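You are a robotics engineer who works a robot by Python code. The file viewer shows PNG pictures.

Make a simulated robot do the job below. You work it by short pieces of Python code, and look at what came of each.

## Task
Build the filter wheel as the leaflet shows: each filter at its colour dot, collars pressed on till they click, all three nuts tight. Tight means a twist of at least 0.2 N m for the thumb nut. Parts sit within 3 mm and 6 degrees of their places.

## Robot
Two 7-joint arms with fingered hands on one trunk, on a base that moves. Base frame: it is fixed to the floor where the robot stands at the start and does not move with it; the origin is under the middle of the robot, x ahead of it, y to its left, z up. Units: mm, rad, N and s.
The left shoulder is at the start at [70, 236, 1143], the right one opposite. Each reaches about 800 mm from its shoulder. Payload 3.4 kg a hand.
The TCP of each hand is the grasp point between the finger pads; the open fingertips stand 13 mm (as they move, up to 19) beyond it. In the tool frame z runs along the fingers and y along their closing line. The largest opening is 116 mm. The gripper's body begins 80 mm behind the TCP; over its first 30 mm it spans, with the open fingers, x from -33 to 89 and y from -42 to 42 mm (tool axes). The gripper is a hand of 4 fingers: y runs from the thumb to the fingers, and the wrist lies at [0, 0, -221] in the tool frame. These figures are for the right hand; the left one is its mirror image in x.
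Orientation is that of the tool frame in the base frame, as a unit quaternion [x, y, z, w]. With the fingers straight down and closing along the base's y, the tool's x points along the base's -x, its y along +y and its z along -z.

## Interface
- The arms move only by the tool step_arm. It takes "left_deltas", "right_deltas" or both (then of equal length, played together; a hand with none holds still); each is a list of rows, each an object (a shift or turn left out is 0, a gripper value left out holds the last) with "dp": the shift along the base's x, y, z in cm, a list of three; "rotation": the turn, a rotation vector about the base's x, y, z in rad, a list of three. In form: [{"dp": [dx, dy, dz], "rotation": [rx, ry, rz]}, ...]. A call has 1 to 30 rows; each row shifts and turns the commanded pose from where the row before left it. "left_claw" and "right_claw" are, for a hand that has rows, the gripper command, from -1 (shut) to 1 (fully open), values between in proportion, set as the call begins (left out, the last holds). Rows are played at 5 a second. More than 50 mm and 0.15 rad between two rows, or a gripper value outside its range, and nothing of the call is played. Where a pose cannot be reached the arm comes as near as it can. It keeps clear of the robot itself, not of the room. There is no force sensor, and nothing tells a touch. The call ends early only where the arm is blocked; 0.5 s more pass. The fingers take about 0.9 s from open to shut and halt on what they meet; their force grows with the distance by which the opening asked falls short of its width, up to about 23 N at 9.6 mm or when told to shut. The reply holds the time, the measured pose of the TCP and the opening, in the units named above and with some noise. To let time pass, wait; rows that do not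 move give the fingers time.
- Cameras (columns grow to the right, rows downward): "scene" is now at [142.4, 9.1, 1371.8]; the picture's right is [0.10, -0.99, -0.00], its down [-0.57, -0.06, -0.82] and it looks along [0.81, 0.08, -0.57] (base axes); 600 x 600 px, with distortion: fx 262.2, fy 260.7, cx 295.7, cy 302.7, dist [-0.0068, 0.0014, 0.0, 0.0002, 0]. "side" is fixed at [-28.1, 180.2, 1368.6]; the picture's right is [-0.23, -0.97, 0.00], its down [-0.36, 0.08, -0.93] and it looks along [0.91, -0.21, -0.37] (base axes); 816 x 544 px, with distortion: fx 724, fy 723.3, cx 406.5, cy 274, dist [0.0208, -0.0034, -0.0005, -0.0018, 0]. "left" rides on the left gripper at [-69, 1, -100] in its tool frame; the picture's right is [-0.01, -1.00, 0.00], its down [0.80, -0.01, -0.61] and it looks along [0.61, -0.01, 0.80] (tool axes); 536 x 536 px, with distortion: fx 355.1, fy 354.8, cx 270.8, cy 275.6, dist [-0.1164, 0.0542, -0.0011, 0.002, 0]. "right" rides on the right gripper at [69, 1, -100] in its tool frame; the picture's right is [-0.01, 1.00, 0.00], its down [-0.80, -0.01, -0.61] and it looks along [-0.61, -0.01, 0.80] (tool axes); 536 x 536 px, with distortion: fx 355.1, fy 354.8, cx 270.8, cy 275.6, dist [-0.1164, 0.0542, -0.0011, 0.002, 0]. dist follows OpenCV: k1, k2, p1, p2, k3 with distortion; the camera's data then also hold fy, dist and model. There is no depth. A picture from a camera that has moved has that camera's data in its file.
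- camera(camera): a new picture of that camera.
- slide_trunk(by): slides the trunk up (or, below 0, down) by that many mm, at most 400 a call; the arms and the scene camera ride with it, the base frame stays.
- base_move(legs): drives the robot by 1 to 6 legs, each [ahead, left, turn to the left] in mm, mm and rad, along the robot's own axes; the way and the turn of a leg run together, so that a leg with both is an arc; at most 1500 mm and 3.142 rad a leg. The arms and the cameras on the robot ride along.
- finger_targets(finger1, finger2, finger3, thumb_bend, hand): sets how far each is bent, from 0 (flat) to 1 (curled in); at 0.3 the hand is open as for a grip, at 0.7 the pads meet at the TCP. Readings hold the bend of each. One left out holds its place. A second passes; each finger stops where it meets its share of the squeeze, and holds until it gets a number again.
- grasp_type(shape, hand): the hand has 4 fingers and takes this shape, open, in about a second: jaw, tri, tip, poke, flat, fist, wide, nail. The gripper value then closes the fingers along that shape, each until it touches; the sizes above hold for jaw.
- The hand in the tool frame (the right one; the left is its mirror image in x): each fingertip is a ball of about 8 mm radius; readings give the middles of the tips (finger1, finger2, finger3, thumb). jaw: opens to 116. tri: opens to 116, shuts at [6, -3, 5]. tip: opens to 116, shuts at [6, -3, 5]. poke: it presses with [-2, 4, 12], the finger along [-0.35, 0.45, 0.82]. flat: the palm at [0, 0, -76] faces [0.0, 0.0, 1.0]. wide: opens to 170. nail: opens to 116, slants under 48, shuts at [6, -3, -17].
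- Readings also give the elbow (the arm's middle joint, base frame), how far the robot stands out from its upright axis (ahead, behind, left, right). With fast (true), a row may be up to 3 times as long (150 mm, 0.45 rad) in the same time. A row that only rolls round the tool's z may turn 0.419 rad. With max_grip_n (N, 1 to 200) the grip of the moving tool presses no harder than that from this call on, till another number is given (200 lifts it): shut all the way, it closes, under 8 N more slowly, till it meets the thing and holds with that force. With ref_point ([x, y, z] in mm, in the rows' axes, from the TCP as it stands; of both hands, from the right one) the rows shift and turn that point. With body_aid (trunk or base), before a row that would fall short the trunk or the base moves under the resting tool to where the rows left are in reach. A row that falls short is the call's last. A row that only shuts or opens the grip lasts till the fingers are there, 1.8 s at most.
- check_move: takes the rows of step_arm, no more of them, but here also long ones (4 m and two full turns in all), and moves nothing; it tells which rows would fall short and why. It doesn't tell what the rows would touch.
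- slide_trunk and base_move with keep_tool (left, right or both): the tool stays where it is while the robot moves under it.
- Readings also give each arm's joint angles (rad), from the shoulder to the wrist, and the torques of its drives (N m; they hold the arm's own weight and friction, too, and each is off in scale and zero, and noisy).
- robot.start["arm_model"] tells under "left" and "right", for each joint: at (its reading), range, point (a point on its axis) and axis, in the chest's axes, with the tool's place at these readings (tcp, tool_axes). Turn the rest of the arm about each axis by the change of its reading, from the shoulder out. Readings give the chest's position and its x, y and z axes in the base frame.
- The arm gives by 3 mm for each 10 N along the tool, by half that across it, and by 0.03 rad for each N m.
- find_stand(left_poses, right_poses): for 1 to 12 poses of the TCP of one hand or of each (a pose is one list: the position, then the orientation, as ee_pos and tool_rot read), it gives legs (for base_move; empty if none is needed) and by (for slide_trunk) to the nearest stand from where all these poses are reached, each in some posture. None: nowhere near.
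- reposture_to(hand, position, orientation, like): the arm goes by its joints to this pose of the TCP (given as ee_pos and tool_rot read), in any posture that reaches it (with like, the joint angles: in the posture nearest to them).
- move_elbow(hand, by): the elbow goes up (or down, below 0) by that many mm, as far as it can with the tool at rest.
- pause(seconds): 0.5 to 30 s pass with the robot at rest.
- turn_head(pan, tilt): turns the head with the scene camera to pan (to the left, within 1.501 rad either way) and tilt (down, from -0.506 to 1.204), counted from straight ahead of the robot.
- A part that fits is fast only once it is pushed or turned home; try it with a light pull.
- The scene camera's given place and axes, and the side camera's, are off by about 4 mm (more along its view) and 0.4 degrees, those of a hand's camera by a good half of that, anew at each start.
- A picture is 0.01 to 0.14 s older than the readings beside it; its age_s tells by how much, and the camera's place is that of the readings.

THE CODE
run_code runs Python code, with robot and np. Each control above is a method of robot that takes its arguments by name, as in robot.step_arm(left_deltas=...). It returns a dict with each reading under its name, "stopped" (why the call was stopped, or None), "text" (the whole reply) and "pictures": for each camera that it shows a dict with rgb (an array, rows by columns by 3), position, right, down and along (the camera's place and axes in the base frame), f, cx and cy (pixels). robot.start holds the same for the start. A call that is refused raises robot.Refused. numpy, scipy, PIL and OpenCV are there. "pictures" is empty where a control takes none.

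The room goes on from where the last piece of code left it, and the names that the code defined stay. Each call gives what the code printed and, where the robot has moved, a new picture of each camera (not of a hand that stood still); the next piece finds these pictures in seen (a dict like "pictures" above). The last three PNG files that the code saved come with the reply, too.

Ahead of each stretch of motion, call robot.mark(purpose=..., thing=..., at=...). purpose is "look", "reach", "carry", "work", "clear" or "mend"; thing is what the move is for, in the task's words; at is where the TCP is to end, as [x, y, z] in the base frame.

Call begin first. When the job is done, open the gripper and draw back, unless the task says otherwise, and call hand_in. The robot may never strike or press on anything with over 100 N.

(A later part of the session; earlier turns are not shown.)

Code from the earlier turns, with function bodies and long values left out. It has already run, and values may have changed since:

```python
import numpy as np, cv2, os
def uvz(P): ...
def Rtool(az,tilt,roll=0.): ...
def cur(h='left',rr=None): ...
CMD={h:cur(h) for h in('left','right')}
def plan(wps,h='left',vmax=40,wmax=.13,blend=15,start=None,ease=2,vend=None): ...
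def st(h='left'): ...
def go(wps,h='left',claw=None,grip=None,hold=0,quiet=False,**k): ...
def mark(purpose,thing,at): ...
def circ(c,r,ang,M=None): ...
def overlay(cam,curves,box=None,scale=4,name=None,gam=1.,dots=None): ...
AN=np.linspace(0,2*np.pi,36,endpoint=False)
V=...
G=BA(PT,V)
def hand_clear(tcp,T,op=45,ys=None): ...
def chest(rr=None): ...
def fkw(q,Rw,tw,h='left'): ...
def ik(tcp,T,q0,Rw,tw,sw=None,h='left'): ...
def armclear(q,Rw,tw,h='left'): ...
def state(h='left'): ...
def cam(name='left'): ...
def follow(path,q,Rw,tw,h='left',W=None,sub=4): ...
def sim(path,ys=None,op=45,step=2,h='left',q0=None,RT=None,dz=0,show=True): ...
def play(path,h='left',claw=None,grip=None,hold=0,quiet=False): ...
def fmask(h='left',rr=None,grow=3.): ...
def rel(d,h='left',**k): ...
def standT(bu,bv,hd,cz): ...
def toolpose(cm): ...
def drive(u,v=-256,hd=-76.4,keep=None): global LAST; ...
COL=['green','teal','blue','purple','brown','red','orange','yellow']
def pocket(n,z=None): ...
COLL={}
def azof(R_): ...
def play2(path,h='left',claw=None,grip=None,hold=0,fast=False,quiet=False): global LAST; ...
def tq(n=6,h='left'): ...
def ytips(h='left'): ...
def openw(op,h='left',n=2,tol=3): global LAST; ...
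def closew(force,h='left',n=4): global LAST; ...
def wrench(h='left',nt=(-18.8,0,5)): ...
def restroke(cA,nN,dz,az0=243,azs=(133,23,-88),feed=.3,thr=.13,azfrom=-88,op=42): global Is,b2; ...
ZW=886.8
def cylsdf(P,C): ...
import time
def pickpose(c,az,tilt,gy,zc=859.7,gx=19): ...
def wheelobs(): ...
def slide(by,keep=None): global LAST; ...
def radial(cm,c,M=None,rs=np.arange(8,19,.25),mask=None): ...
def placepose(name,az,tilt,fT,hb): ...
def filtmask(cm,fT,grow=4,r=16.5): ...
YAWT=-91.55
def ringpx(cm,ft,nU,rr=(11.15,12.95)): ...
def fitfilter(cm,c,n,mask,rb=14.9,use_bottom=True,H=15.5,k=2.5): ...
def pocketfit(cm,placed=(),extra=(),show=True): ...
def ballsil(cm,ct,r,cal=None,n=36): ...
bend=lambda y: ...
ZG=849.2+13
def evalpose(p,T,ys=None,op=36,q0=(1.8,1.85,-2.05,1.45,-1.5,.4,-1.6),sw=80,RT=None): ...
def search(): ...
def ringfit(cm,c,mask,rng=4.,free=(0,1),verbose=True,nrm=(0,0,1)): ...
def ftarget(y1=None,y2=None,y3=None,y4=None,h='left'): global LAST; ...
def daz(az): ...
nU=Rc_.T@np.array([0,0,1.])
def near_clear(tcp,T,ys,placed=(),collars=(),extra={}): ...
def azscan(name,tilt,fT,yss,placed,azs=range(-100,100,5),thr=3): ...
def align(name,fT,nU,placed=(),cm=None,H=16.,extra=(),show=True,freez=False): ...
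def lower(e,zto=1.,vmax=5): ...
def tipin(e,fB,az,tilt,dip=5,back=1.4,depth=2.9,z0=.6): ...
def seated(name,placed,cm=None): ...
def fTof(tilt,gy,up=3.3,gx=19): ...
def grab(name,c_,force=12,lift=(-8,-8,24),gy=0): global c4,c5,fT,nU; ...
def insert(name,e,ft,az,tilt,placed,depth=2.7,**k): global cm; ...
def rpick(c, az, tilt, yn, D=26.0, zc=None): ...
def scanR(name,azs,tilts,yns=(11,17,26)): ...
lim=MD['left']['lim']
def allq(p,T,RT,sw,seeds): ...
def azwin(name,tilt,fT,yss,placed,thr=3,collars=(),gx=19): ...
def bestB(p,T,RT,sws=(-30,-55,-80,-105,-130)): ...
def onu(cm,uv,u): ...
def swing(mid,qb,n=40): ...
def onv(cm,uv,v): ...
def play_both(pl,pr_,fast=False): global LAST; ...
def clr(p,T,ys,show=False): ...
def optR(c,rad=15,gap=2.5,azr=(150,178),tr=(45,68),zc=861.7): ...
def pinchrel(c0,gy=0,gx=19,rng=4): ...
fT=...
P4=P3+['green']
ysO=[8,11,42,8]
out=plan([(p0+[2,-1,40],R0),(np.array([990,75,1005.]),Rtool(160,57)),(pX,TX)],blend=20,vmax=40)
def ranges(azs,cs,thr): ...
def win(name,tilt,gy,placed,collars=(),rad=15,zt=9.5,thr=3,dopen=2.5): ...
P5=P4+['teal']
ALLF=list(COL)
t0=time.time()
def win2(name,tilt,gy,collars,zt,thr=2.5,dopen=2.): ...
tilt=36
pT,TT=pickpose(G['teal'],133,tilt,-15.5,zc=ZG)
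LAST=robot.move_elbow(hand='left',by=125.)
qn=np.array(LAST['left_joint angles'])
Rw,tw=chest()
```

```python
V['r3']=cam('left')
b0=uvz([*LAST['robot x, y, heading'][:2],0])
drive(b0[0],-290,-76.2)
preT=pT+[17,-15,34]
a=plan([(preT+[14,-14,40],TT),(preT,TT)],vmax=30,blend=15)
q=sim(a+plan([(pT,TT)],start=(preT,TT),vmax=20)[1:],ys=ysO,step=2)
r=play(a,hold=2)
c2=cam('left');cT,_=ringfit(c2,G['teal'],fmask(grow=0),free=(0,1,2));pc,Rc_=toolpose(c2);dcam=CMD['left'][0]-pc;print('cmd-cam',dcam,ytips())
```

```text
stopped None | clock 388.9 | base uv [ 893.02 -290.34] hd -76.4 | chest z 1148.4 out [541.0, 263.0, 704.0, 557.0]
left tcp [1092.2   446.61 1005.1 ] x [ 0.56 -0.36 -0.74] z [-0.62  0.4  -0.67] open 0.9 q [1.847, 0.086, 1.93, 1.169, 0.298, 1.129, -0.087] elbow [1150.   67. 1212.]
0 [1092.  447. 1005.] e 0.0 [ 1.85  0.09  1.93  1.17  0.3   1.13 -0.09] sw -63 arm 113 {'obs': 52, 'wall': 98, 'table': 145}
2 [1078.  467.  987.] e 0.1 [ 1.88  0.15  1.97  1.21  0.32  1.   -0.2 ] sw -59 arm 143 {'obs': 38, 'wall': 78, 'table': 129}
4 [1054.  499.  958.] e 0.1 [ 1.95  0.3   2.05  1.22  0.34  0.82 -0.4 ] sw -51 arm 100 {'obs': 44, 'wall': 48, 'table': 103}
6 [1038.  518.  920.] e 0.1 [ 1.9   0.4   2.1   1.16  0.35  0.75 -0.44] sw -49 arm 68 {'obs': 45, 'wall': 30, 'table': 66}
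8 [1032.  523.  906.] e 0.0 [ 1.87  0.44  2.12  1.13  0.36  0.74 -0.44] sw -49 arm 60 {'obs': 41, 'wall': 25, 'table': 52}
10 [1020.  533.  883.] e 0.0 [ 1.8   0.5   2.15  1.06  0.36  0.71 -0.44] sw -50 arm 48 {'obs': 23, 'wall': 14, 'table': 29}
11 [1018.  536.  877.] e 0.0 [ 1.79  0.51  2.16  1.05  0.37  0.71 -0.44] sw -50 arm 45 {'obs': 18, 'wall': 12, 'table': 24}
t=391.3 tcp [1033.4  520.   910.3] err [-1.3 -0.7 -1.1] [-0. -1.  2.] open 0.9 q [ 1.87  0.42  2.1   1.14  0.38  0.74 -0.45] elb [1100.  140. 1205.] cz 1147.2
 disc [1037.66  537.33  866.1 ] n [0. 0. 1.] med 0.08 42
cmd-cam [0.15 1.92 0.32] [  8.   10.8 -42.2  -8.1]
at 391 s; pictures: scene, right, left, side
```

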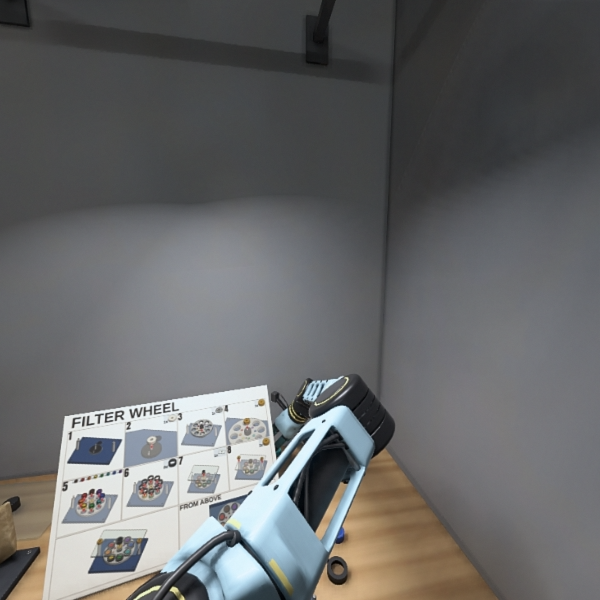

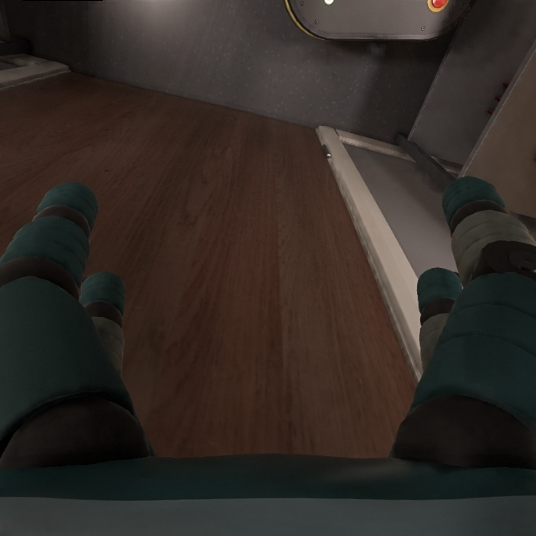

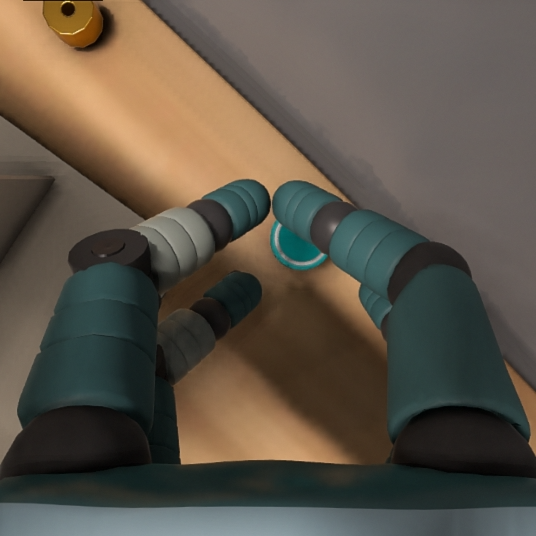

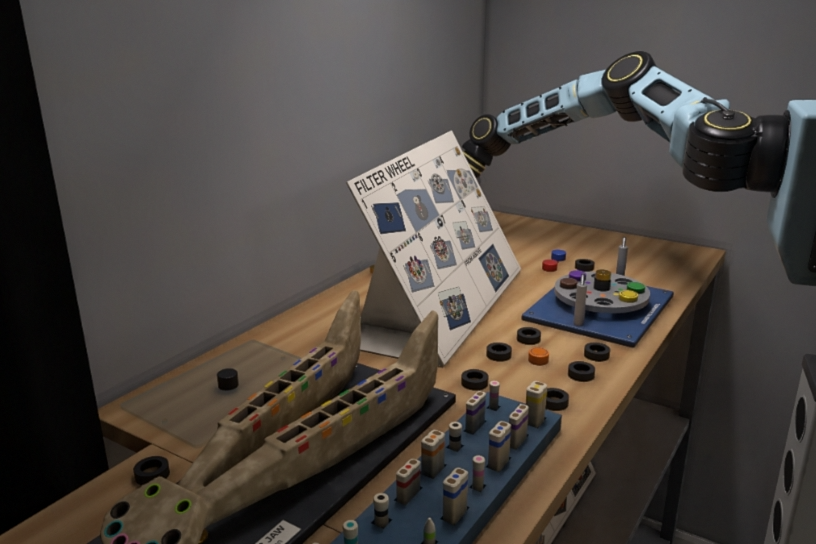

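```python
pT,TT=pickpose(cT,133,tilt,-15.7,zc=865.6-3.3);tgt=pT+dcam*.7
r=go([(tgt+[3,-3,16],TT),(tgt,TT)],vmax=13,blend=6,hold=2)
c3,c_,e=pinchrel(cT,-15.7)
overlay(c3,[circ(c_,11.15,AN)],(160,170,440,400),3,'a.png',gam=.7)
```

```text
t=393.0 tcp [1018.3  535.8  877.9] err [ 0.5 -1.3  0.2] [-0. -1.  2.] open 0.9 q [ 1.77  0.51  2.15  1.03  0.39  0.72 -0.44] elb [1086.  163. 1178.] cz 1147.2
 disc [1037.7   538.57  865.09] n [0. 0. 1.] med 0.1 80
filter top rel. pinch: along 1.36 y 0.9 up 3.31 | tool [1019.3  536.5  877. ] tips [  8.   10.8 -42.2  -8.1]
at 393 s; pictures: scene, left, side, a.png
```

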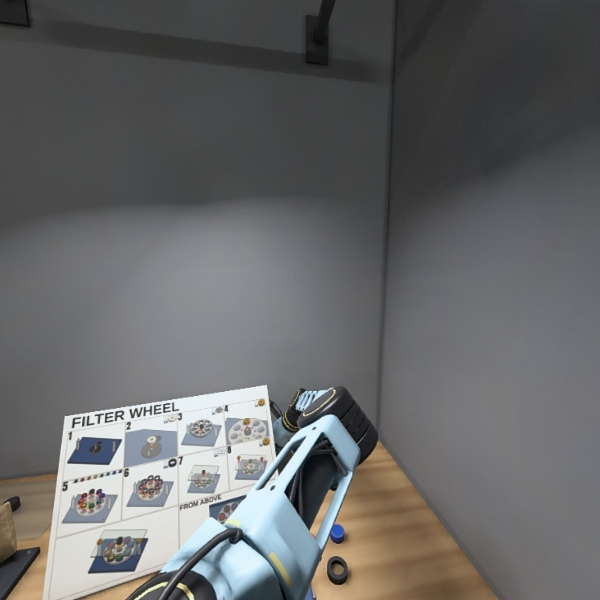

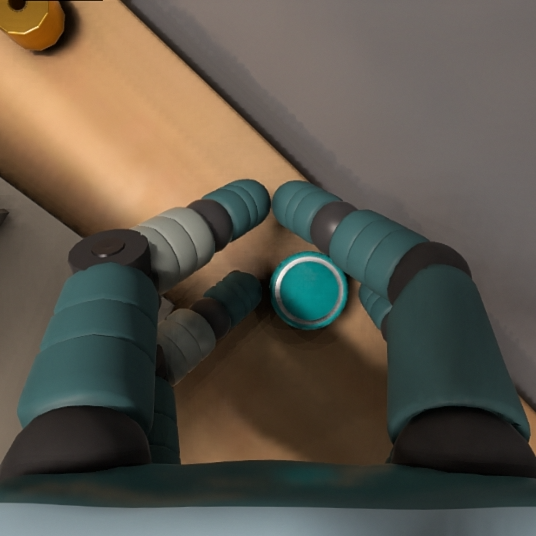

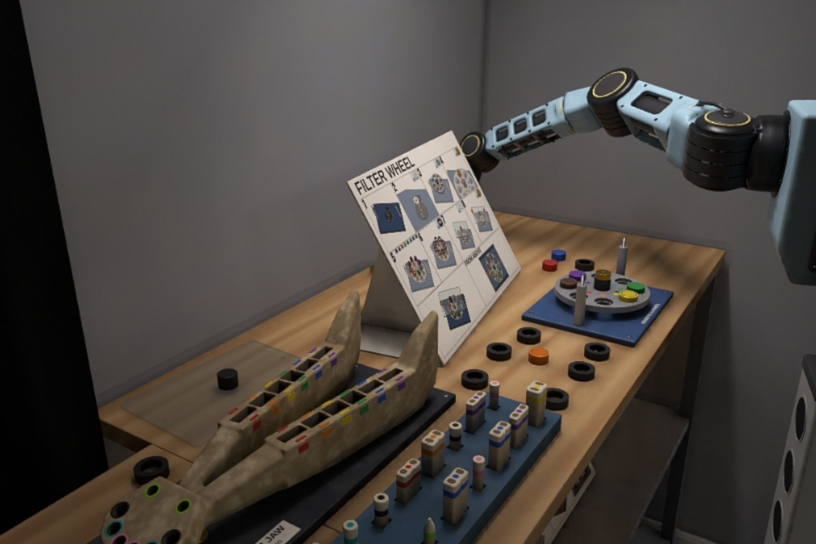

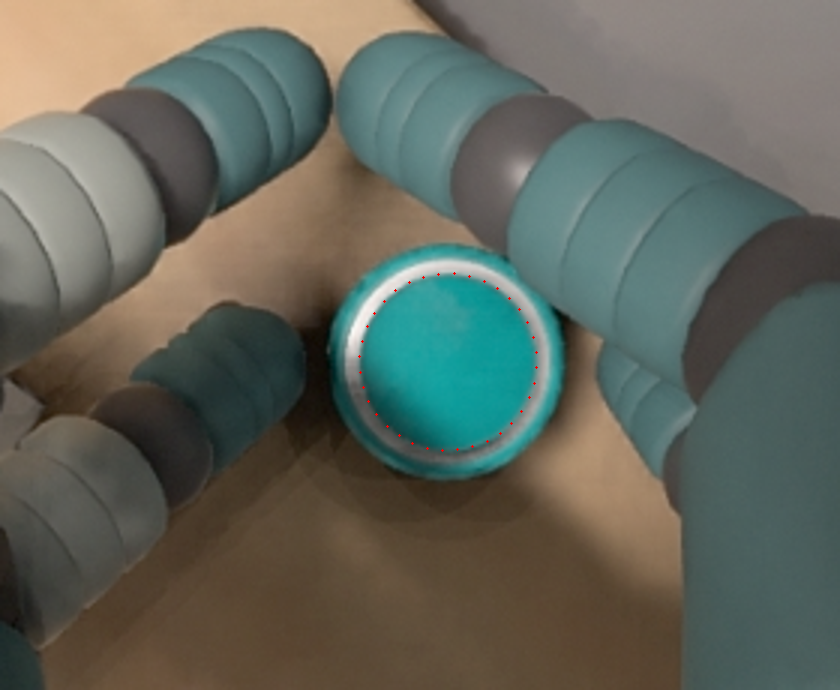

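```python
rel(1.1*daz(133),vmax=2)
I1=grab('teal',c_)
ysH=np.abs(ytips());print(azwin('teal',tilt,fT,[ysH,[8,10,42,8]],P4))
def qstats(path,q0,RT,ys=None,placed=(),collars=(),tag=''):
    Q,E=follow(path,np.array(q0,float),*RT);jm=np.minimum(Q-lim[:,0],lim[:,1]-Q)
    s=f'{tag} n {len(path)} jm {jm.min():.2f}(q{jm.min(0).argmin()+1}) err {E.max():.1f} arm {min(armclear(q_,*RT)[0] for q_ in Q)} q {Q[-1].round(2)} elbow {armclear(Q[-1],*RT)[1][3].round()}'
    if ys is not None: s+=f" obs {min(hand_clear(p,T,ys=ys)['obs'] for p,T in path):.0f} wall {min(hand_clear(p,T,ys=ys)['wall'] for p,T in path):.0f} near {min(near_clear(p,T,ys,placed,collars) for p,T in path[2:])}"
    print(s);return Q[-1]
p0,R0=CMD['left'];Rw,tw=chest();pX=np.array([1082,455,1000.]);TX=Rtool(160,36)
exit_=plan([(p0+[8,-8,30],R0),(np.array([1060,495,960.]),Rtool(145,36)),(pX,TX)],blend=20,vmax=36)
qX=qstats(exit_,LAST['left_joint angles'],(Rw,tw),ysH)
print([(dv,round(hand_clear(pX+[0,dv,0],TX,ys=ysH)['obs'])) for dv in (-40,-80,-120,-160)])
pP,TP=placepose('teal',213,tilt,fT,12)
for dv in (-180,-220,-260):
    sh=np.array([0,dv,0.]);b=plan([(np.array([1005,140,1005.]),Rtool(208,36)),(pP+[0,0,45],TP),(pP,TP)],start=(pX+sh,TX),blend=20)
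    qstats(b,qX,(Rw,tw+sh),ysH,P4,tag=str(dv))
```

```text
t=393.3 tcp [1018.2  535.9  877.8] err [ 1.2 -2.   0.1] [-0. -1.  2.] open 0.9 q [ 1.77  0.51  2.15  1.03  0.39  0.72 -0.45] elb [1086.  163. 1178.] cz 1147.2
closed [  7.3   4.7 -35.   -4.1] 394.6
 disc [1038.61  537.27  864.6 ] n [0. 0. 1.] med 0.14 67
filter top rel. pinch: along 0.55 y -15.55 up 3.53 | tool [1019.1  535.4  876.3] tips [  7.3   4.7 -35.   -4.1]
[ 16.49 -15.55   2.47] [-0.59 -0.   -0.81]
-155:9 -150:13 -145:14 -140:13 -135:10 -130:7 -125:4 -5:4 0:5 5:6 10:8 15:6 75:3 80:7 85:5 90:4
 n 8 jm 0.42(q3) err 0.1 arm 45 q [ 1.89  0.3   1.95  0.93  0.39  1.35 -0.01] elbow [1115.  118. 1217.] obs 21 wall 10 near (288.0, 'pR')
[(-40, 40), (-80, 39), (-120, 54), (-160, 80)]
-180 n 13 jm 0.40(q2) err 0.1 arm 119 q [1.91 0.02 1.98 1.74 0.66 1.37 0.49] elbow [1149. -131. 1229.] obs 21 wall 256 near (20.7, 'hub')
-220 n 13 jm 0.38(q6) err 0.2 arm 119 q [1.89 0.15 1.97 1.56 0.63 1.42 0.51] elbow [1136. -137. 1219.] obs 21 wall 296 near (20.7, 'hub')
-260 n 13 jm 0.28(q6) err 0.2 arm 119 q [1.85 0.3  1.97 1.34 0.6  1.48 0.55] elbow [1118. -143. 1208.] obs 21 wall 336 near (20.7, 'hub')
at 395 s; pictures: scene, left, side
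```

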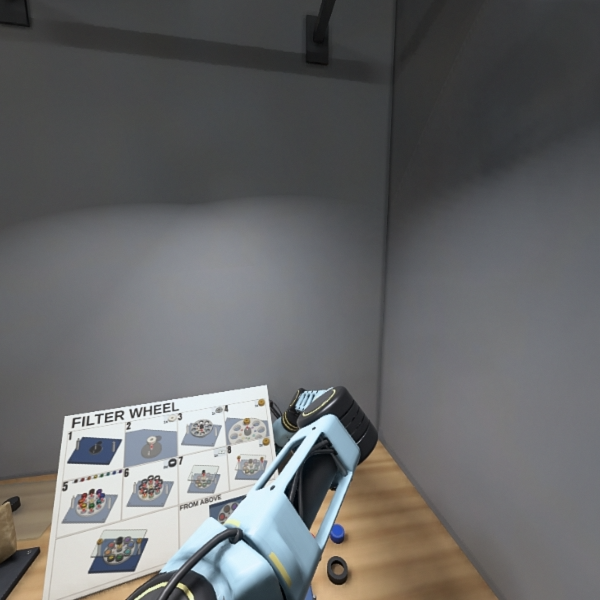

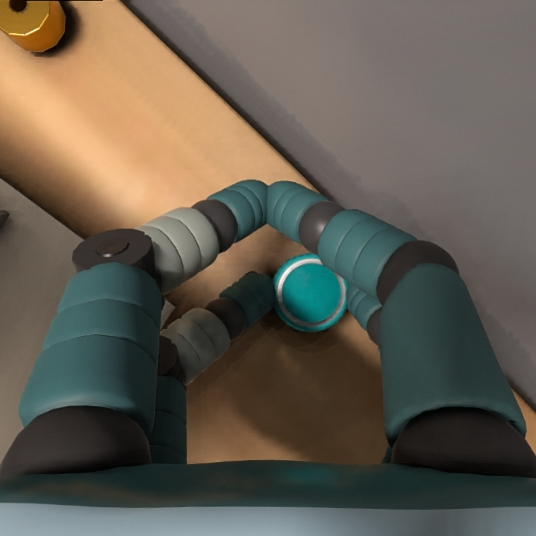

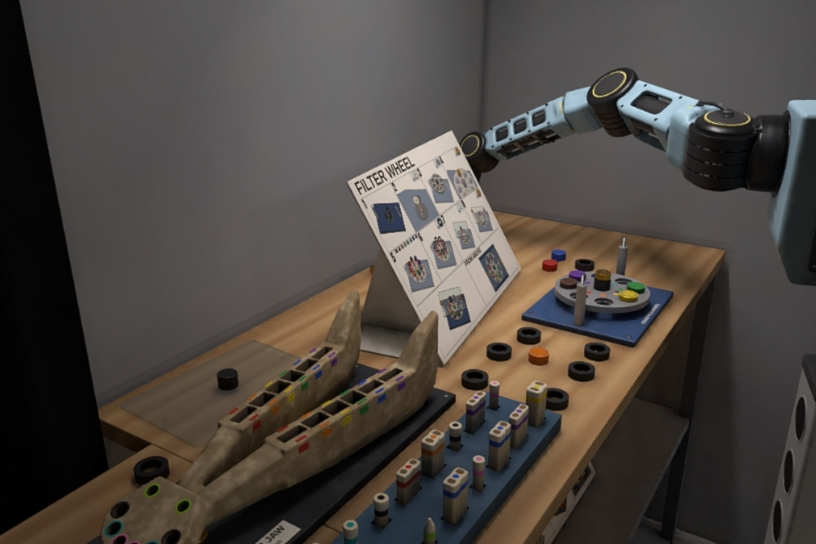

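```python
def gpose(c,az,tilt,gy,zc): return pickpose(c,az,tilt,gy,zc=zc)
TH_={n:YAWT+22.5+45*i for i,n in enumerate(COL)}
def okB(p,T,RT,sw=-55):
    az=azof(T)%360;q0=np.array([1.9,.3,2.0,1.5,.5,1.3,np.radians(az-185)])
    q,e=ik(p,T,q0,*RT,sw);L=np.linalg.norm(p-221*T[:,2]-fkw(q,*RT)[2][1])
    return round(float(np.minimum(q-lim[:,0],lim[:,1]-q).min()),2) if e<1 and L<566 else -1
t0=time.time()
for bu,bv,cz in ((890,-500,1147),(830,-500,1147),(830,-540,1147),(780,-500,1147)):
    RT=standT(bu,bv,-76.4,cz);o={}
    o['teal']=okB(*placepose('teal',213,36,fT,0),RT)
    o['blueP']=max(okB(*gpose(G['blue'],az,28,10,862),RT) for az in (70,100,128));o['blue']=okB(*gpose(pocket('blue'),128,28,10,897),RT)
    o['redP']=max(okB(*gpose(G['red'],az,28,10,862),RT) for az in (100,140));o['red']=[okB(*gpose(pocket('red'),az,28,10,897),RT) for az in (187,45,260)]
    o['orP']=okB(*gpose(G['orange'],120,28,10,862),RT);o['or']=[okB(*gpose(pocket('orange'),az,28,10,897),RT) for az in (93,310)]
    o['collP']=[max(okB(*gpose(COLL[k],az,25,10,859),RT) for az in (100,140)) for k in (0,1,2,3,4,5,'R')]
    o['coll']={n:[okB(*gpose(pocket(n),(TH_[n]+d)%360,25,10,897),RT) for d in (106,-109)] for n in COL}
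    print(bu,bv,cz,o)
print(time.time()-t0)
```

```text
890 -500 1147 {'teal': 0.53, 'blueP': 0.49, 'blue': 0.37, 'redP': 0.5, 'red': [0.66, -1, 0.49], 'orP': 0.18, 'or': [0.0, 0.46], 'collP': [0.67, 0.87, 0.7, 0.41, 0.33, 0.24, 0.47], 'coll': {'green': [-1, 0.41], 'teal': [0.2, 0.61], 'blue': [0.4, 0.45], 'purple': [0.61, 0.44], 'brown': [0.67, -1], 'red': [0.54, -1], 'orange': [0.51, 0.06], 'yellow': [0.38, 0.21]}}
830 -500 1147 {'teal': 0.49, 'blueP': 0.45, 'blue': 0.31, 'redP': 0.46, 'red': [0.61, -1, 0.45], 'orP': 0.3, 'or': [0.15, 0.45], 'collP': [0.81, 0.77, 0.67, 0.42, 0.25, 0.21, 0.44], 'coll': {'green': [-1, 0.34], 'teal': [0.2, 0.56], 'blue': [0.34, 0.42], 'purple': [0.56, 0.45], 'brown': [0.61, -1], 'red': [0.5, -1], 'orange': [0.51, 0.18], 'yellow': [0.35, 0.23]}}
830 -540 1147 {'teal': 0.44, 'blueP': 0.43, 'blue': 0.44, 'redP': 0.45, 'red': [0.61, -1, 0.35], 'orP': 0.48, 'or': [0.3, 0.41], 'collP': [0.84, 0.76, 0.68, 0.57, 0.4, 0.37, 0.45], 'coll': {'green': [-1, 0.46], 'teal': [0.32, 0.54], 'blue': [0.46, 0.34], 'purple': [0.56, 0.41], 'brown': [0.53, -1], 'red': [0.41, -1], 'orange': [0.46, 0.34], 'yellow': [0.52, 0.35]}}
780 -500 1147 {'teal': 0.4, 'blueP': 0.42, 'blue': 0.29, 'redP': 0.44, 'red': [0.56, -1, 0.41], 'orP': 0.37, 'or': [0.21, 0.45], 'collP': [0.82, 0.71, 0.62, 0.32, 0.21, 0.22, 0.42], 'coll': {'green': [-1, 0.3], 'teal': [0.14, 0.53], 'blue': [0.31, 0.38], 'purple': [0.52, 0.46], 'brown': [0.56, -1], 'red': [0.46, -1], 'orange': [0.5, 0.24], 'yellow': [0.37, 0.16]}}
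20.927818775177002
at 395 s; pictures: none, as the robot has not moved
```

```python
pX=np.array([1104,440,1005.]);TX=Rtool(152,36)
exit_=plan([(p0+[8,-8,30],R0),(np.array([1065,492,960.]),Rtool(142,36)),(pX,TX)],blend=20,vmax=36)
qX=qstats(exit_,LAST['left_joint angles'],(Rw,tw),ysH)
cl=[round(hand_clear(pX+s*np.array([-63,-250,0]),TX,ys=ysH)['obs']) for s in np.linspace(0,1,9)];print(cl)
if min(cl)>25:
    r=play(exit_)
    drive(830,-540,-76.4)
    b=plan([(np.array([1000,125,1000.]),Rtool(205,36)),(pP+[0,0,45],TP),(pP,TP)],blend=20,vmax=36)
    qstats(b,LAST['left_joint angles'],chest(),ysH,P4)
```

```text
n 9 jm 0.42(q3) err 0.1 arm 45 q [ 1.94  0.18  1.97  1.08  0.38  1.24 -0.1 ] elbow [1130.   88. 1232.] obs 21 wall 10 near (276.6, 'pR')
[61, 53, 45, 49, 62, 83, 98, 76, 60]
t=396.8 tcp [1103.9  437.8 1005.2] err [-0.1 -2.2  0.2] [ 5.  1. -4.] open 5.2 q [ 1.94  0.17  1.97  1.1   0.38  1.23 -0.1 ] elb [1131.   87. 1232.] cz 1147.5
stopped None | clock 399.3 | base uv [ 829.68 -541.61] hd -76.7 | chest z 1148.8 out [533.0, 263.0, 697.0, 558.0]
left tcp [1044.5   186.38 1003.9 ] x [ 0.71 -0.38 -0.59] z [-0.52  0.28 -0.81] open 5.2 q [1.943, 0.175, 1.97, 1.093, 0.38, 1.229, -0.105] elbow [1069. -165. 1232.]
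 n 14 jm 0.24(q6) err 0.1 arm 123 q [1.82 0.26 2.   1.2  0.63 1.6  0.67] elbow [1068. -144. 1201.] obs 21 wall 353 near (20.7, 'hub')
at 399 s; pictures: scene, right, left, side
```

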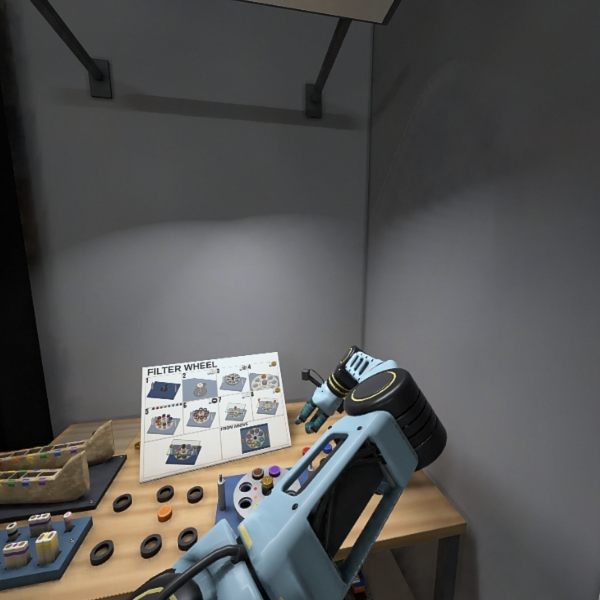

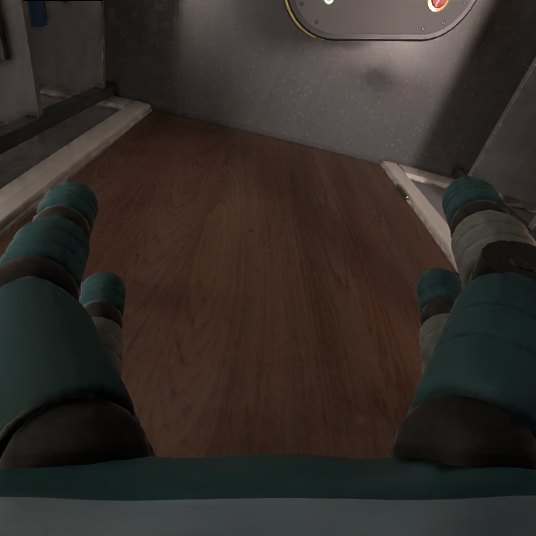

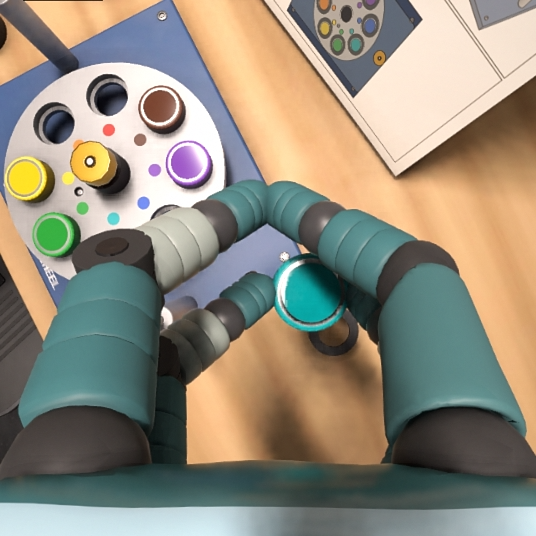

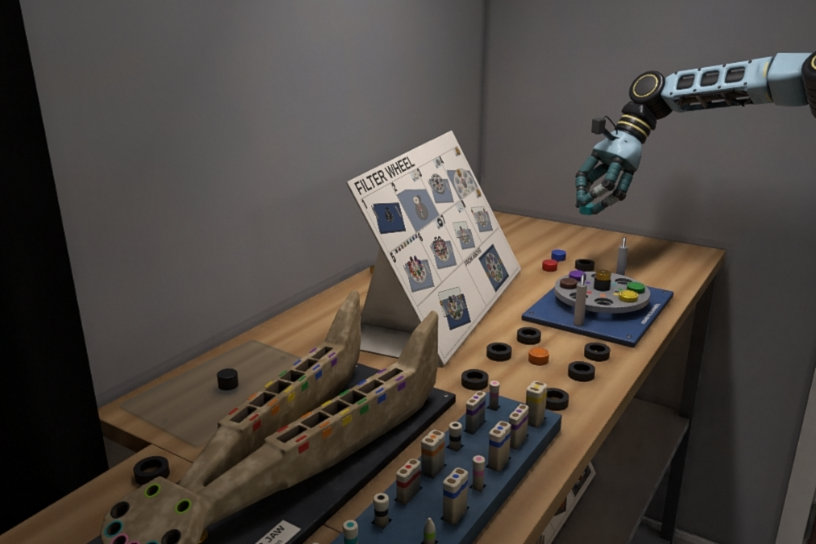

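```python
r=play(b,hold=2)
placed=list(P4)
cm,e,ft,pk=align('teal',fT,nU,placed)
if np.linalg.norm(ft-fT)<1.5 and np.linalg.norm(e[:2])<7:
    fT=ft.copy();lower(e,zto=1.4)
    cm,e,ft,pk=align('teal',fT,nU,placed)
p_,R_t=toolpose(cm);cb=p_+R_t@(ft-15.3*nU)
overlay(cm,[circ(pk,15.2,AN),circ(cb,14.9,AN)],(230,220,390,380),4,'a.png',gam=.7)
```

```text
t=402.6 tcp [991.   73.5 926.7] err [ 1.  -1.5  0.2] [ 4.  2. -3.] open 5.2 q [1.82 0.25 1.99 1.2  0.64 1.6  0.67] elb [1069. -148. 1198.] cz 1148.1
 wheel [939.19 117.38 887.84 -91.32   0.     0.  ] med 0.14 n 117
top in tool [ 16.26 -15.55   2.64] [ 16.02 -15.5    2.35] px [311.   291.76] axis [ 0.01 -0.    1.  ] bottom rel. pocket [ 1.89 -2.27 11.8 ] tool [991.2  73.1 927.3]
t=403.9 tcp [987.6  75.2 916.8] err [-0.5 -2.   0.7] [-0.  5. -0.] open 5.2 q [1.79 0.26 2.   1.19 0.65 1.59 0.67] elb [1071. -143. 1191.] cz 1148.1
 wheel [940.6  117.25 887.53 -91.25   0.     0.  ] med 0.13 n 103
top in tool [ 16.26 -15.56   2.64] [ 16.1  -15.53   2.45] px [311.04 291.77] axis [ 0. -0.  1.] bottom rel. pocket [0.04 0.3  1.72] tool [990.7  75.6 916.9]
at 404 s; pictures: scene, left, side, a.png
```

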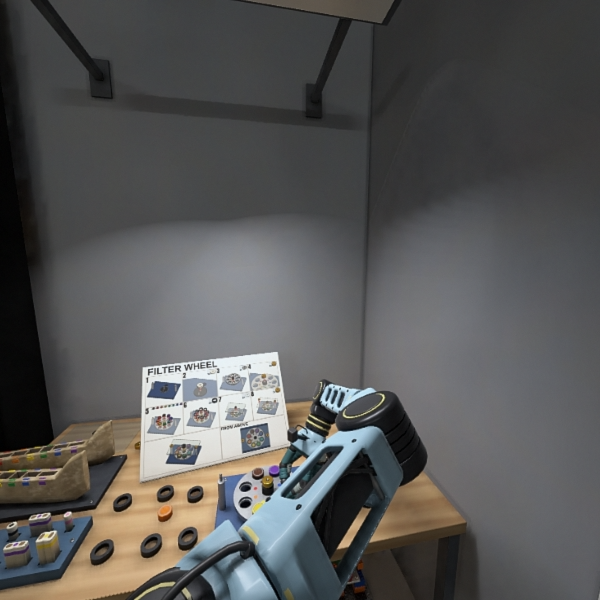

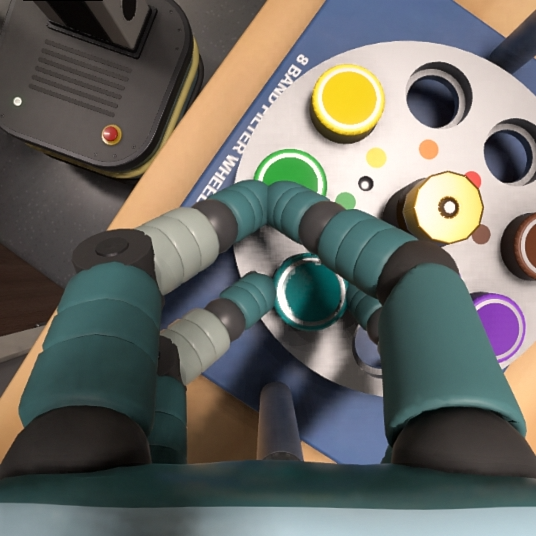

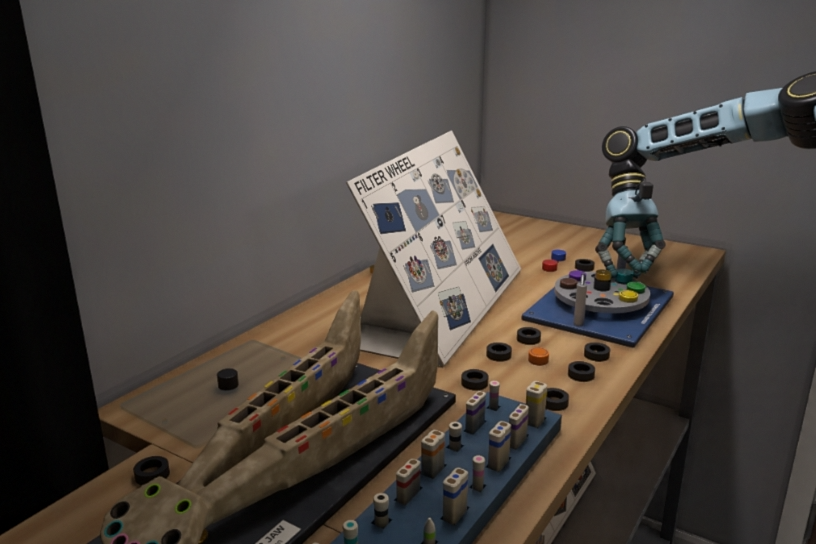

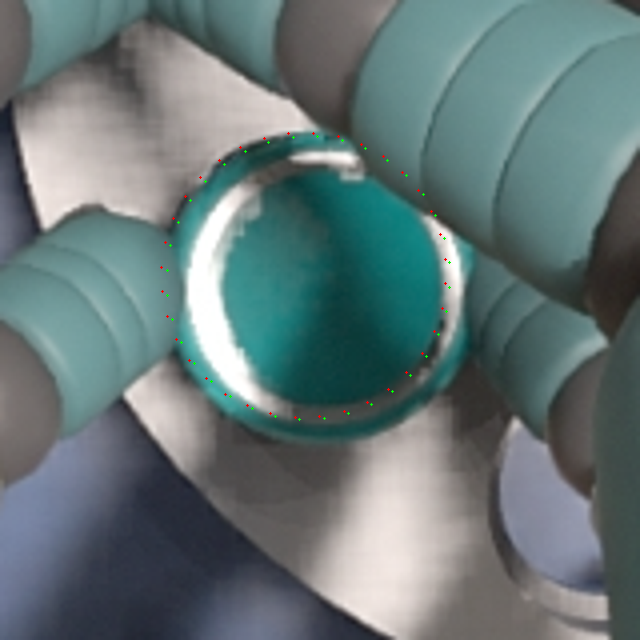

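```python
import inspect
e=insert('teal',e,ft,213,36,placed);print(e)
```

```text
t=406.3 tcp [987.2  75.8 912.4] err [-0.7 -1.1  0.7] [ 6. -1. -3.] open 5.2 q [1.78 0.26 2.01 1.2  0.66 1.58 0.67] elb [1070. -144. 1193.] cz 1148.1
 wheel [939.83 118.2  887.24 -91.35   0.     0.  ] med 0.11 n 104
top in tool [ 16.25 -15.49   2.64] [ 15.99 -15.45   2.32] px [310.86 291.74] axis [ 0. -0.  1.] bottom rel. pocket [-0.55  0.   -2.17] tool [989.1  76.1 912.7]
[-3.19 -1.77  0.03]
[-0.55  0.   -2.17]
at 406 s; pictures: scene, left, side
```

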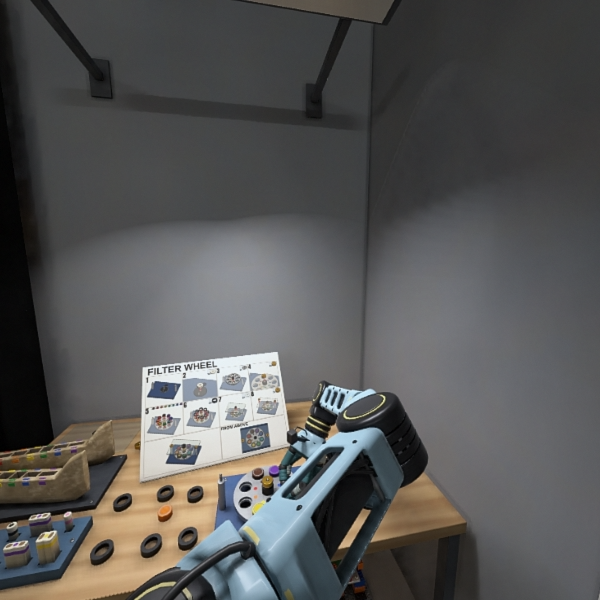

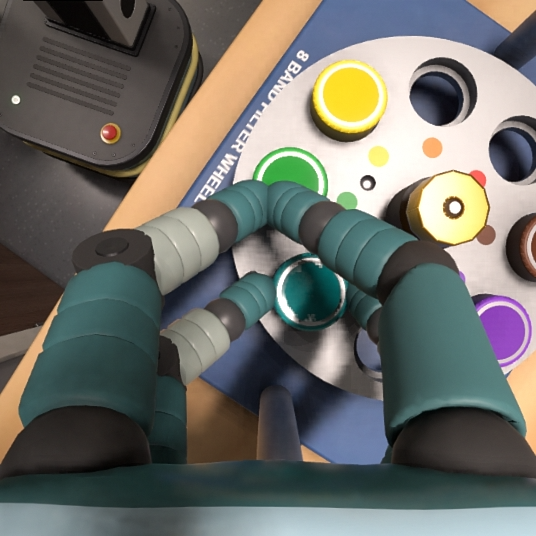

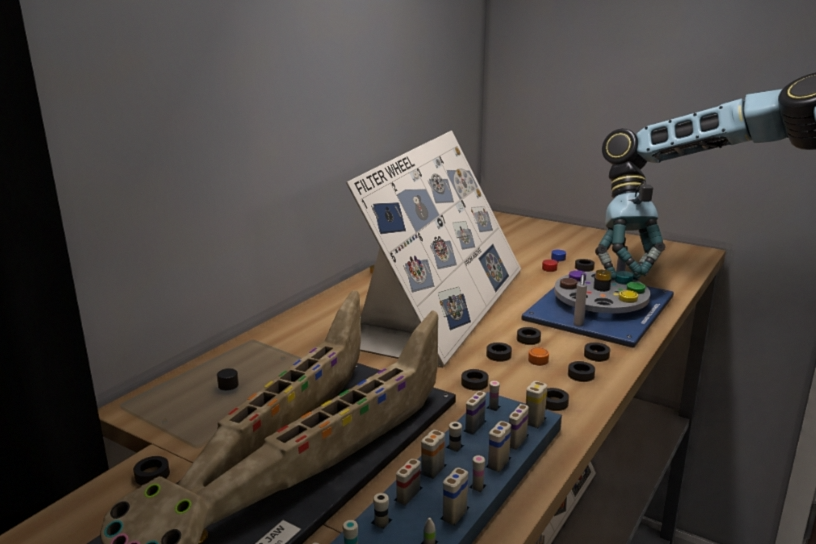

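```python
mark('clear','teal filter',CMD['left'][0]+[0,0,50]);ftarget(8,11,42,8);seated('teal',placed)
```

```text
tips [  8.4  11.  -43.6  -7.9] 407.4
 wheel [939.81 118.3  887.33 -91.35   0.     0.  ] med 0.12 n 105
 disc [990.82  95.98 897.09] n [0. 0. 1.] med 0.19 71
teal top rel pocket [-0.21  0.31  9.76] tips [  8.4  11.  -43.6  -7.9]
at 407 s; pictures: scene, left, side, a.png
```

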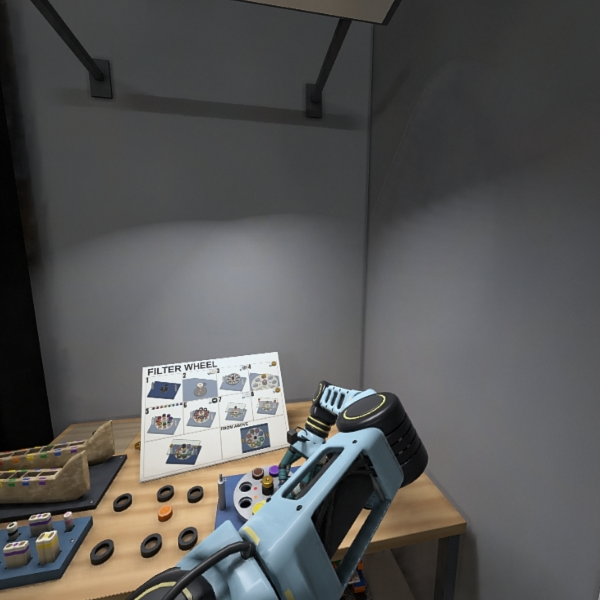

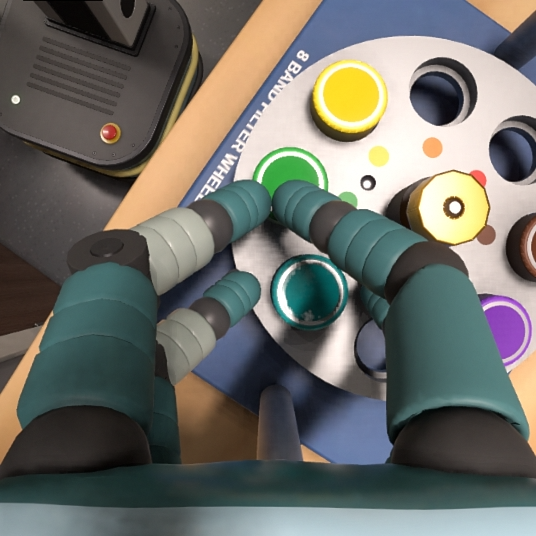

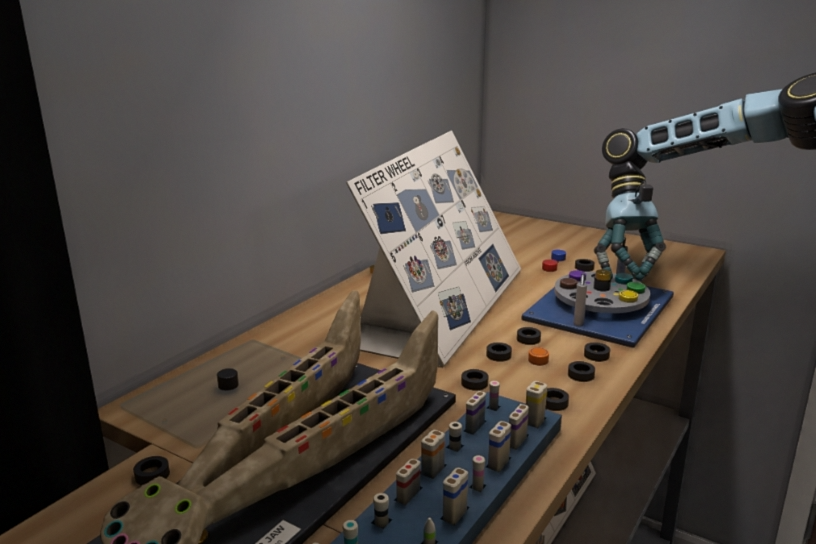

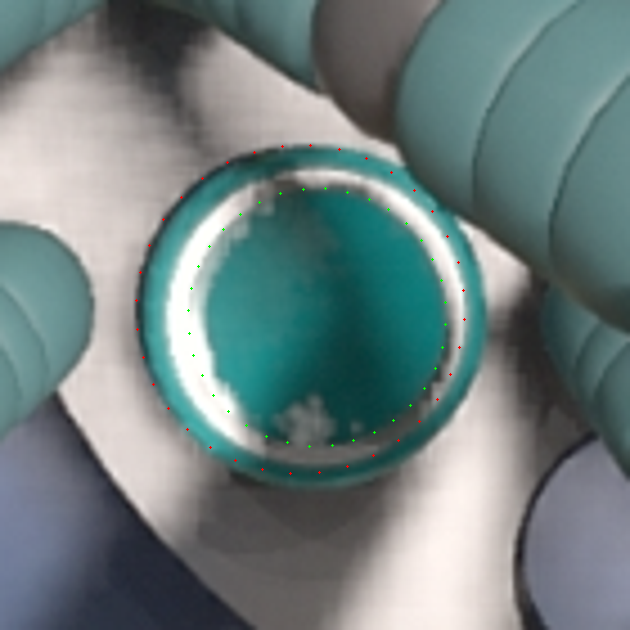

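```python
placed=P5=['yellow','purple','brown','green','teal']
for n in ('red','blue','orange'): G[n][2]=865.2
G['blue'][:2]=(1136.9,267.6);G['red'][:2]=(1073.5,262.3);G['orange'][:2]=(707.7,134.3)
for tilt in (22,25,28,32):
    for gy in (10,6):
        print(tilt,gy,win('blue',tilt,gy,placed))
EX={'red':(1073.5,262.3,15,865.2),'cR':(1113.6,205,19,861.2),'wheel':(940.35,117.25,80,886.8)}
q0=np.array(LAST['left_joint angles']);RT=chest()
ysP=[8,36,16,8]
for az in (128,140,155,170):
  for tilt in (28,32):
    p,T=pickpose(G['blue'],az,tilt,10,zc=861.9)
    p0,T0=CMD['left']
    path=plan([p0+[0,0,50],(p0+[70,60,75],Rtool((az+213)/2,(36+tilt)/2)),(p+[0,0,60],T),(p,T)])
    print(az,tilt,near_clear(p,T,ysP,placed,extra=EX),hand_clear(p,T,ys=ysP))
    q=qstats(path,q0,RT,ysP,placed)
```

```text
22 10 [120..140] best 125:6 [265..275] best 270:6
22 6 [125..140] best 125:6 [260..275] best 265:6
25 10 [120..140] best 125:8 [265..275] best 270:6
25 6 [120..140] best 130:8 [260..275] best 265:6
28 10 [120..140] best 125:9 [260..275] best 270:7
28 6 [120..140] best 125:8 [260..280] best 265:6
32 10 [125..140] best 130:7 [260..280] best 275:7
32 6 [125..140] best 130:6 [260..280] best 275:7
128 28 (14.6, 'cR') {'obs': np.float64(82.92443291925193), 'wall': np.float64(259.98313112499886), 'table': np.float64(25.818848108976226), 'rw': np.float64(139.226196576559)}
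 n 18 jm 0.16(q4) err 29.7 arm 108 q [ 1.42  0.6   1.71  0.22  1.08  1.22 -0.3 ] elbow [1003.  -74. 1113.] obs 8 wall 260 near (11.0, 'sR')
128 32 (13.6, 'cR') {'obs': np.float64(84.2976308591145), 'wall': np.float64(262.7160268358554), 'table': np.float64(24.885286572184327), 'rw': np.float64(130.40729478162712)}
 n 18 jm 0.14(q4) err 25.8 arm 108 q [ 1.48  0.61  2.31  0.2   0.34  1.17 -0.19] elbow [1005.  -76. 1110.] obs 8 wall 263 near (11.1, 'sR')
140 28 (12.6, 'cR') {'obs': np.float64(78.62945203748818), 'wall': np.float64(255.15273052991978), 'table': np.float64(25.818848108976226), 'rw': np.float64(127.24553424391684)}
 n 16 jm 0.12(q4) err 43.5 arm 108 q [ 1.39  0.63  1.45  0.16  1.33  1.32 -0.09] elbow [ 996.  -69. 1116.] obs 8 wall 255 near (11.1, 'sR')
140 32 (11.9, 'cR') {'obs': np.float64(80.26598630459613), 'wall': np.float64(257.37042792102693), 'table': np.float64(24.885286572184327), 'rw': np.float64(116.2725060698765)}
 n 16 jm 0.12(q4) err 43.4 arm 108 q [ 1.38  0.61  1.41  0.16  1.3   1.32 -0.05] elbow [1001.  -73. 1113.] obs 8 wall 257 near (11.1, 'sR')
155 28 (13.0, 'cR') {'obs': np.float64(75.5597105149745), 'wall': np.float64(252.10992143903826), 'table': np.float64(25.818848108976226), 'rw': np.float64(116.91826499190893)}
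 n 14 jm 0.09(q4) err 331.5 arm 108 q [1.39 0.65 1.26 0.13 1.53 1.43 0.15] elbow [ 992.  -66. 1120.] obs 10 wall 252 near (12.7, 'sR')
155 32 (12.6, 'cR') {'obs': np.float64(77.37870229359483), 'wall': np.float64(253.550379584673), 'table': np.float64(24.885286572184327), 'rw': np.float64(103.93606667321365)}
 n 14 jm 0.15(q4) err 76.8 arm 108 q [1.33 0.61 1.02 0.2  1.74 1.46 0.14] elbow [1004.  -75. 1114.] obs 10 wall 254 near (12.8, 'sR')
170 28 (14.5, 'cR') {'obs': np.float64(73.29289301500702), 'wall': np.float64(252.22069881670882), 'table': np.float64(25.818848108976226), 'rw': np.float64(112.3959902112299)}
 n 13 jm 0.08(q5) err 78.7 arm 108 q [1.28 0.72 0.17 0.2  2.73 1.6  0.39] elbow [ 997.  -69. 1117.] obs 12 wall 252 near (14.4, 'sR')
170 32 (14.5, 'cR') {'obs': np.float64(75.05823110296434), 'wall': np.float64(252.59129442993446), 'table': np.float64(24.885286572184327), 'rw': np.float64(98.28933710920137)}
 n 13 jm 0.12(q6) err 86.4 arm 108 q [1.34 0.63 0.99 0.19 1.8  1.55 0.36] elbow [1000.  -72. 1117.] obs 12 wall 253 near (14.3, 'sR')
at 407 s; pictures: none, as the robot has not moved
```

```python
print(armclear(q0,*RT)[1].round())
for az in (70,85,100,110,120):
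  for tilt in (28,32):
    p,T=pickpose(G['blue'],az,tilt,10,zc=861.9)
    p0,T0=CMD['left']
    path=plan([p0+[0,0,55],(p0+[40,30,90],Rtool(213-(213-az)*.5,(36+tilt)/2)),(p+[0,0,70],T),(p,T)])
    print(az,tilt,near_clear(p,T,ysP,placed,extra=EX))
    q=qstats(path,q0,RT,ysP,placed)
```

```text
[[ 857. -360. 1148.]
 [ 842. -295. 1148.]
 [ 912. -256. 1165.]
 [1067. -142. 1191.]
 [1093.  -48. 1167.]
 [1093.  145. 1093.]
 [1066.  128. 1049.]]
70 28 (11.4, 'red')
 n 26 jm 0.03(q3) err 0.5 arm 106 q [ 1.91  0.62  2.53  0.84  0.45  0.58 -1.57] elbow [1005.  -79. 1196.] obs 13 wall 265 near (18.8, 'sR')
70 32 (10.6, 'red')
 n 26 jm 0.03(q3) err 0.5 arm 94 q [ 1.97  0.59  2.53  0.97  0.45  0.43 -1.6 ] elbow [1008.  -84. 1211.] obs 13 wall 275 near (18.5, 'sR')
85 28 (10.5, 'red')
 n 24 jm 0.06(q3) err 0.5 arm 108 q [ 1.81  0.59  2.5   0.73  0.33  0.68 -1.14] elbow [1016.  -84. 1178.] obs 13 wall 261 near (17.0, 'sR')
85 32 (10.1, 'red')
 n 24 jm 0.08(q3) err 0.4 arm 106 q [ 1.86  0.53  2.48  0.86  0.29  0.54 -1.11] elbow [1024.  -93. 1192.] obs 13 wall 271 near (16.7, 'sR')
100 28 (13.3, 'red')
 n 22 jm 0.18(q3) err 0.5 arm 108 q [ 1.63  0.59  2.38  0.45  0.41  0.9  -0.79] elbow [1014.  -80. 1139.] obs 13 wall 259 near (17.6, 'sR')
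100 32 (13.4, 'red')
 n 22 jm 0.22(q3) err 0.4 arm 108 q [ 1.69  0.5   2.35  0.64  0.37  0.77 -0.77] elbow [1032.  -95. 1155.] obs 13 wall 269 near (17.3, 'sR')
110 28 (16.1, 'red')
 n 20 jm 0.17(q4) err 8.0 arm 108 q [ 1.49  0.65  2.34  0.2   0.45  1.08 -0.55] elbow [ 997.  -70. 1113.] obs 13 wall 258 near (19.5, 'sR')
110 32 (16.1, 'red')
 n 20 jm 0.19(q4) err 1.6 arm 108 q [ 1.49  0.62  2.29  0.23  0.43  1.04 -0.5 ] elbow [1004.  -75. 1112.] obs 13 wall 268 near (19.0, 'sR')
120 28 (16.9, 'cR')
 n 19 jm 0.17(q4) err 26.5 arm 108 q [ 1.91 -0.04  1.98  1.63  0.66  0.66 -0.85] elbow [1094. -220. 1230.] obs 13 wall 259 near (18.9, 'sR')
120 32 (15.9, 'cR')
 n 19 jm 0.16(q4) err 14.5 arm 108 q [ 1.47  0.61  2.18  0.2   0.51  1.12 -0.33] elbow [1004.  -75. 1110.] obs 13 wall 267 near (18.5, 'sR')
at 407 s; pictures: none, as the robot has not moved
```

```python
az,tilt=97,30
p,T=pickpose(G['blue'],az,tilt,10,zc=861.9)
p0,T0=CMD['left']
path=plan([p0+[0,0,52],(p0+[45,35,85],Rtool(160,33)),(p+[-8,-15,75],Rtool(104,30)),(p+[0,0,32],T)],vmax=45,wmax=.145)
q=qstats(path,q0,RT,[8,11,44,8],placed)
mark('reach','blue filter',p)
play2(path);ftarget(8,36,16,8)
if abs(ytips()[2]+16)>3 or abs(ytips()[1]-36)>3: ftarget(8,36,16,8)
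cm=cam('left');c_,_=ringfit(cm,G['blue'],fmask(grow=0),free=(0,1,2));uv=cm.proj(c_)[0]
overlay(cm,[circ(c_,11.15,AN)],(uv[0]-70,uv[1]-70,uv[0]+70,uv[1]+70),4.5,'a.png',gam=.7);print(toolpose(cm)[0],CMD['left'][0])
```

```text
n 19 jm 0.22(q3) err 0.3 arm 108 q [ 1.8   0.51  2.34  0.68  0.38  0.8  -0.88] elbow [1028.  -95. 1180.] obs 13 wall 264 near (21.2, 'sR')
t=411.6 tcp [1145.   282.3  908.7] err [-0.1 -0.4  1. ] [-2. -3.  2.] open 1.1 q [ 1.77  0.5   2.29  0.67  0.46  0.81 -0.91] elb [1031.  -96. 1175.] cz 1148.4
tips [  8.4  23.4 -24.   -7.9] 412.9
tips [  8.4  33.7 -17.5  -7.9] 413.8
 disc [1135.2   266.62  865.85] n [0. 0. 1.] med 0.12 77
[1145.55  281.05  909.61] [1145.12  282.67  907.73]
at 414 s; pictures: scene, left, side, a.png
```

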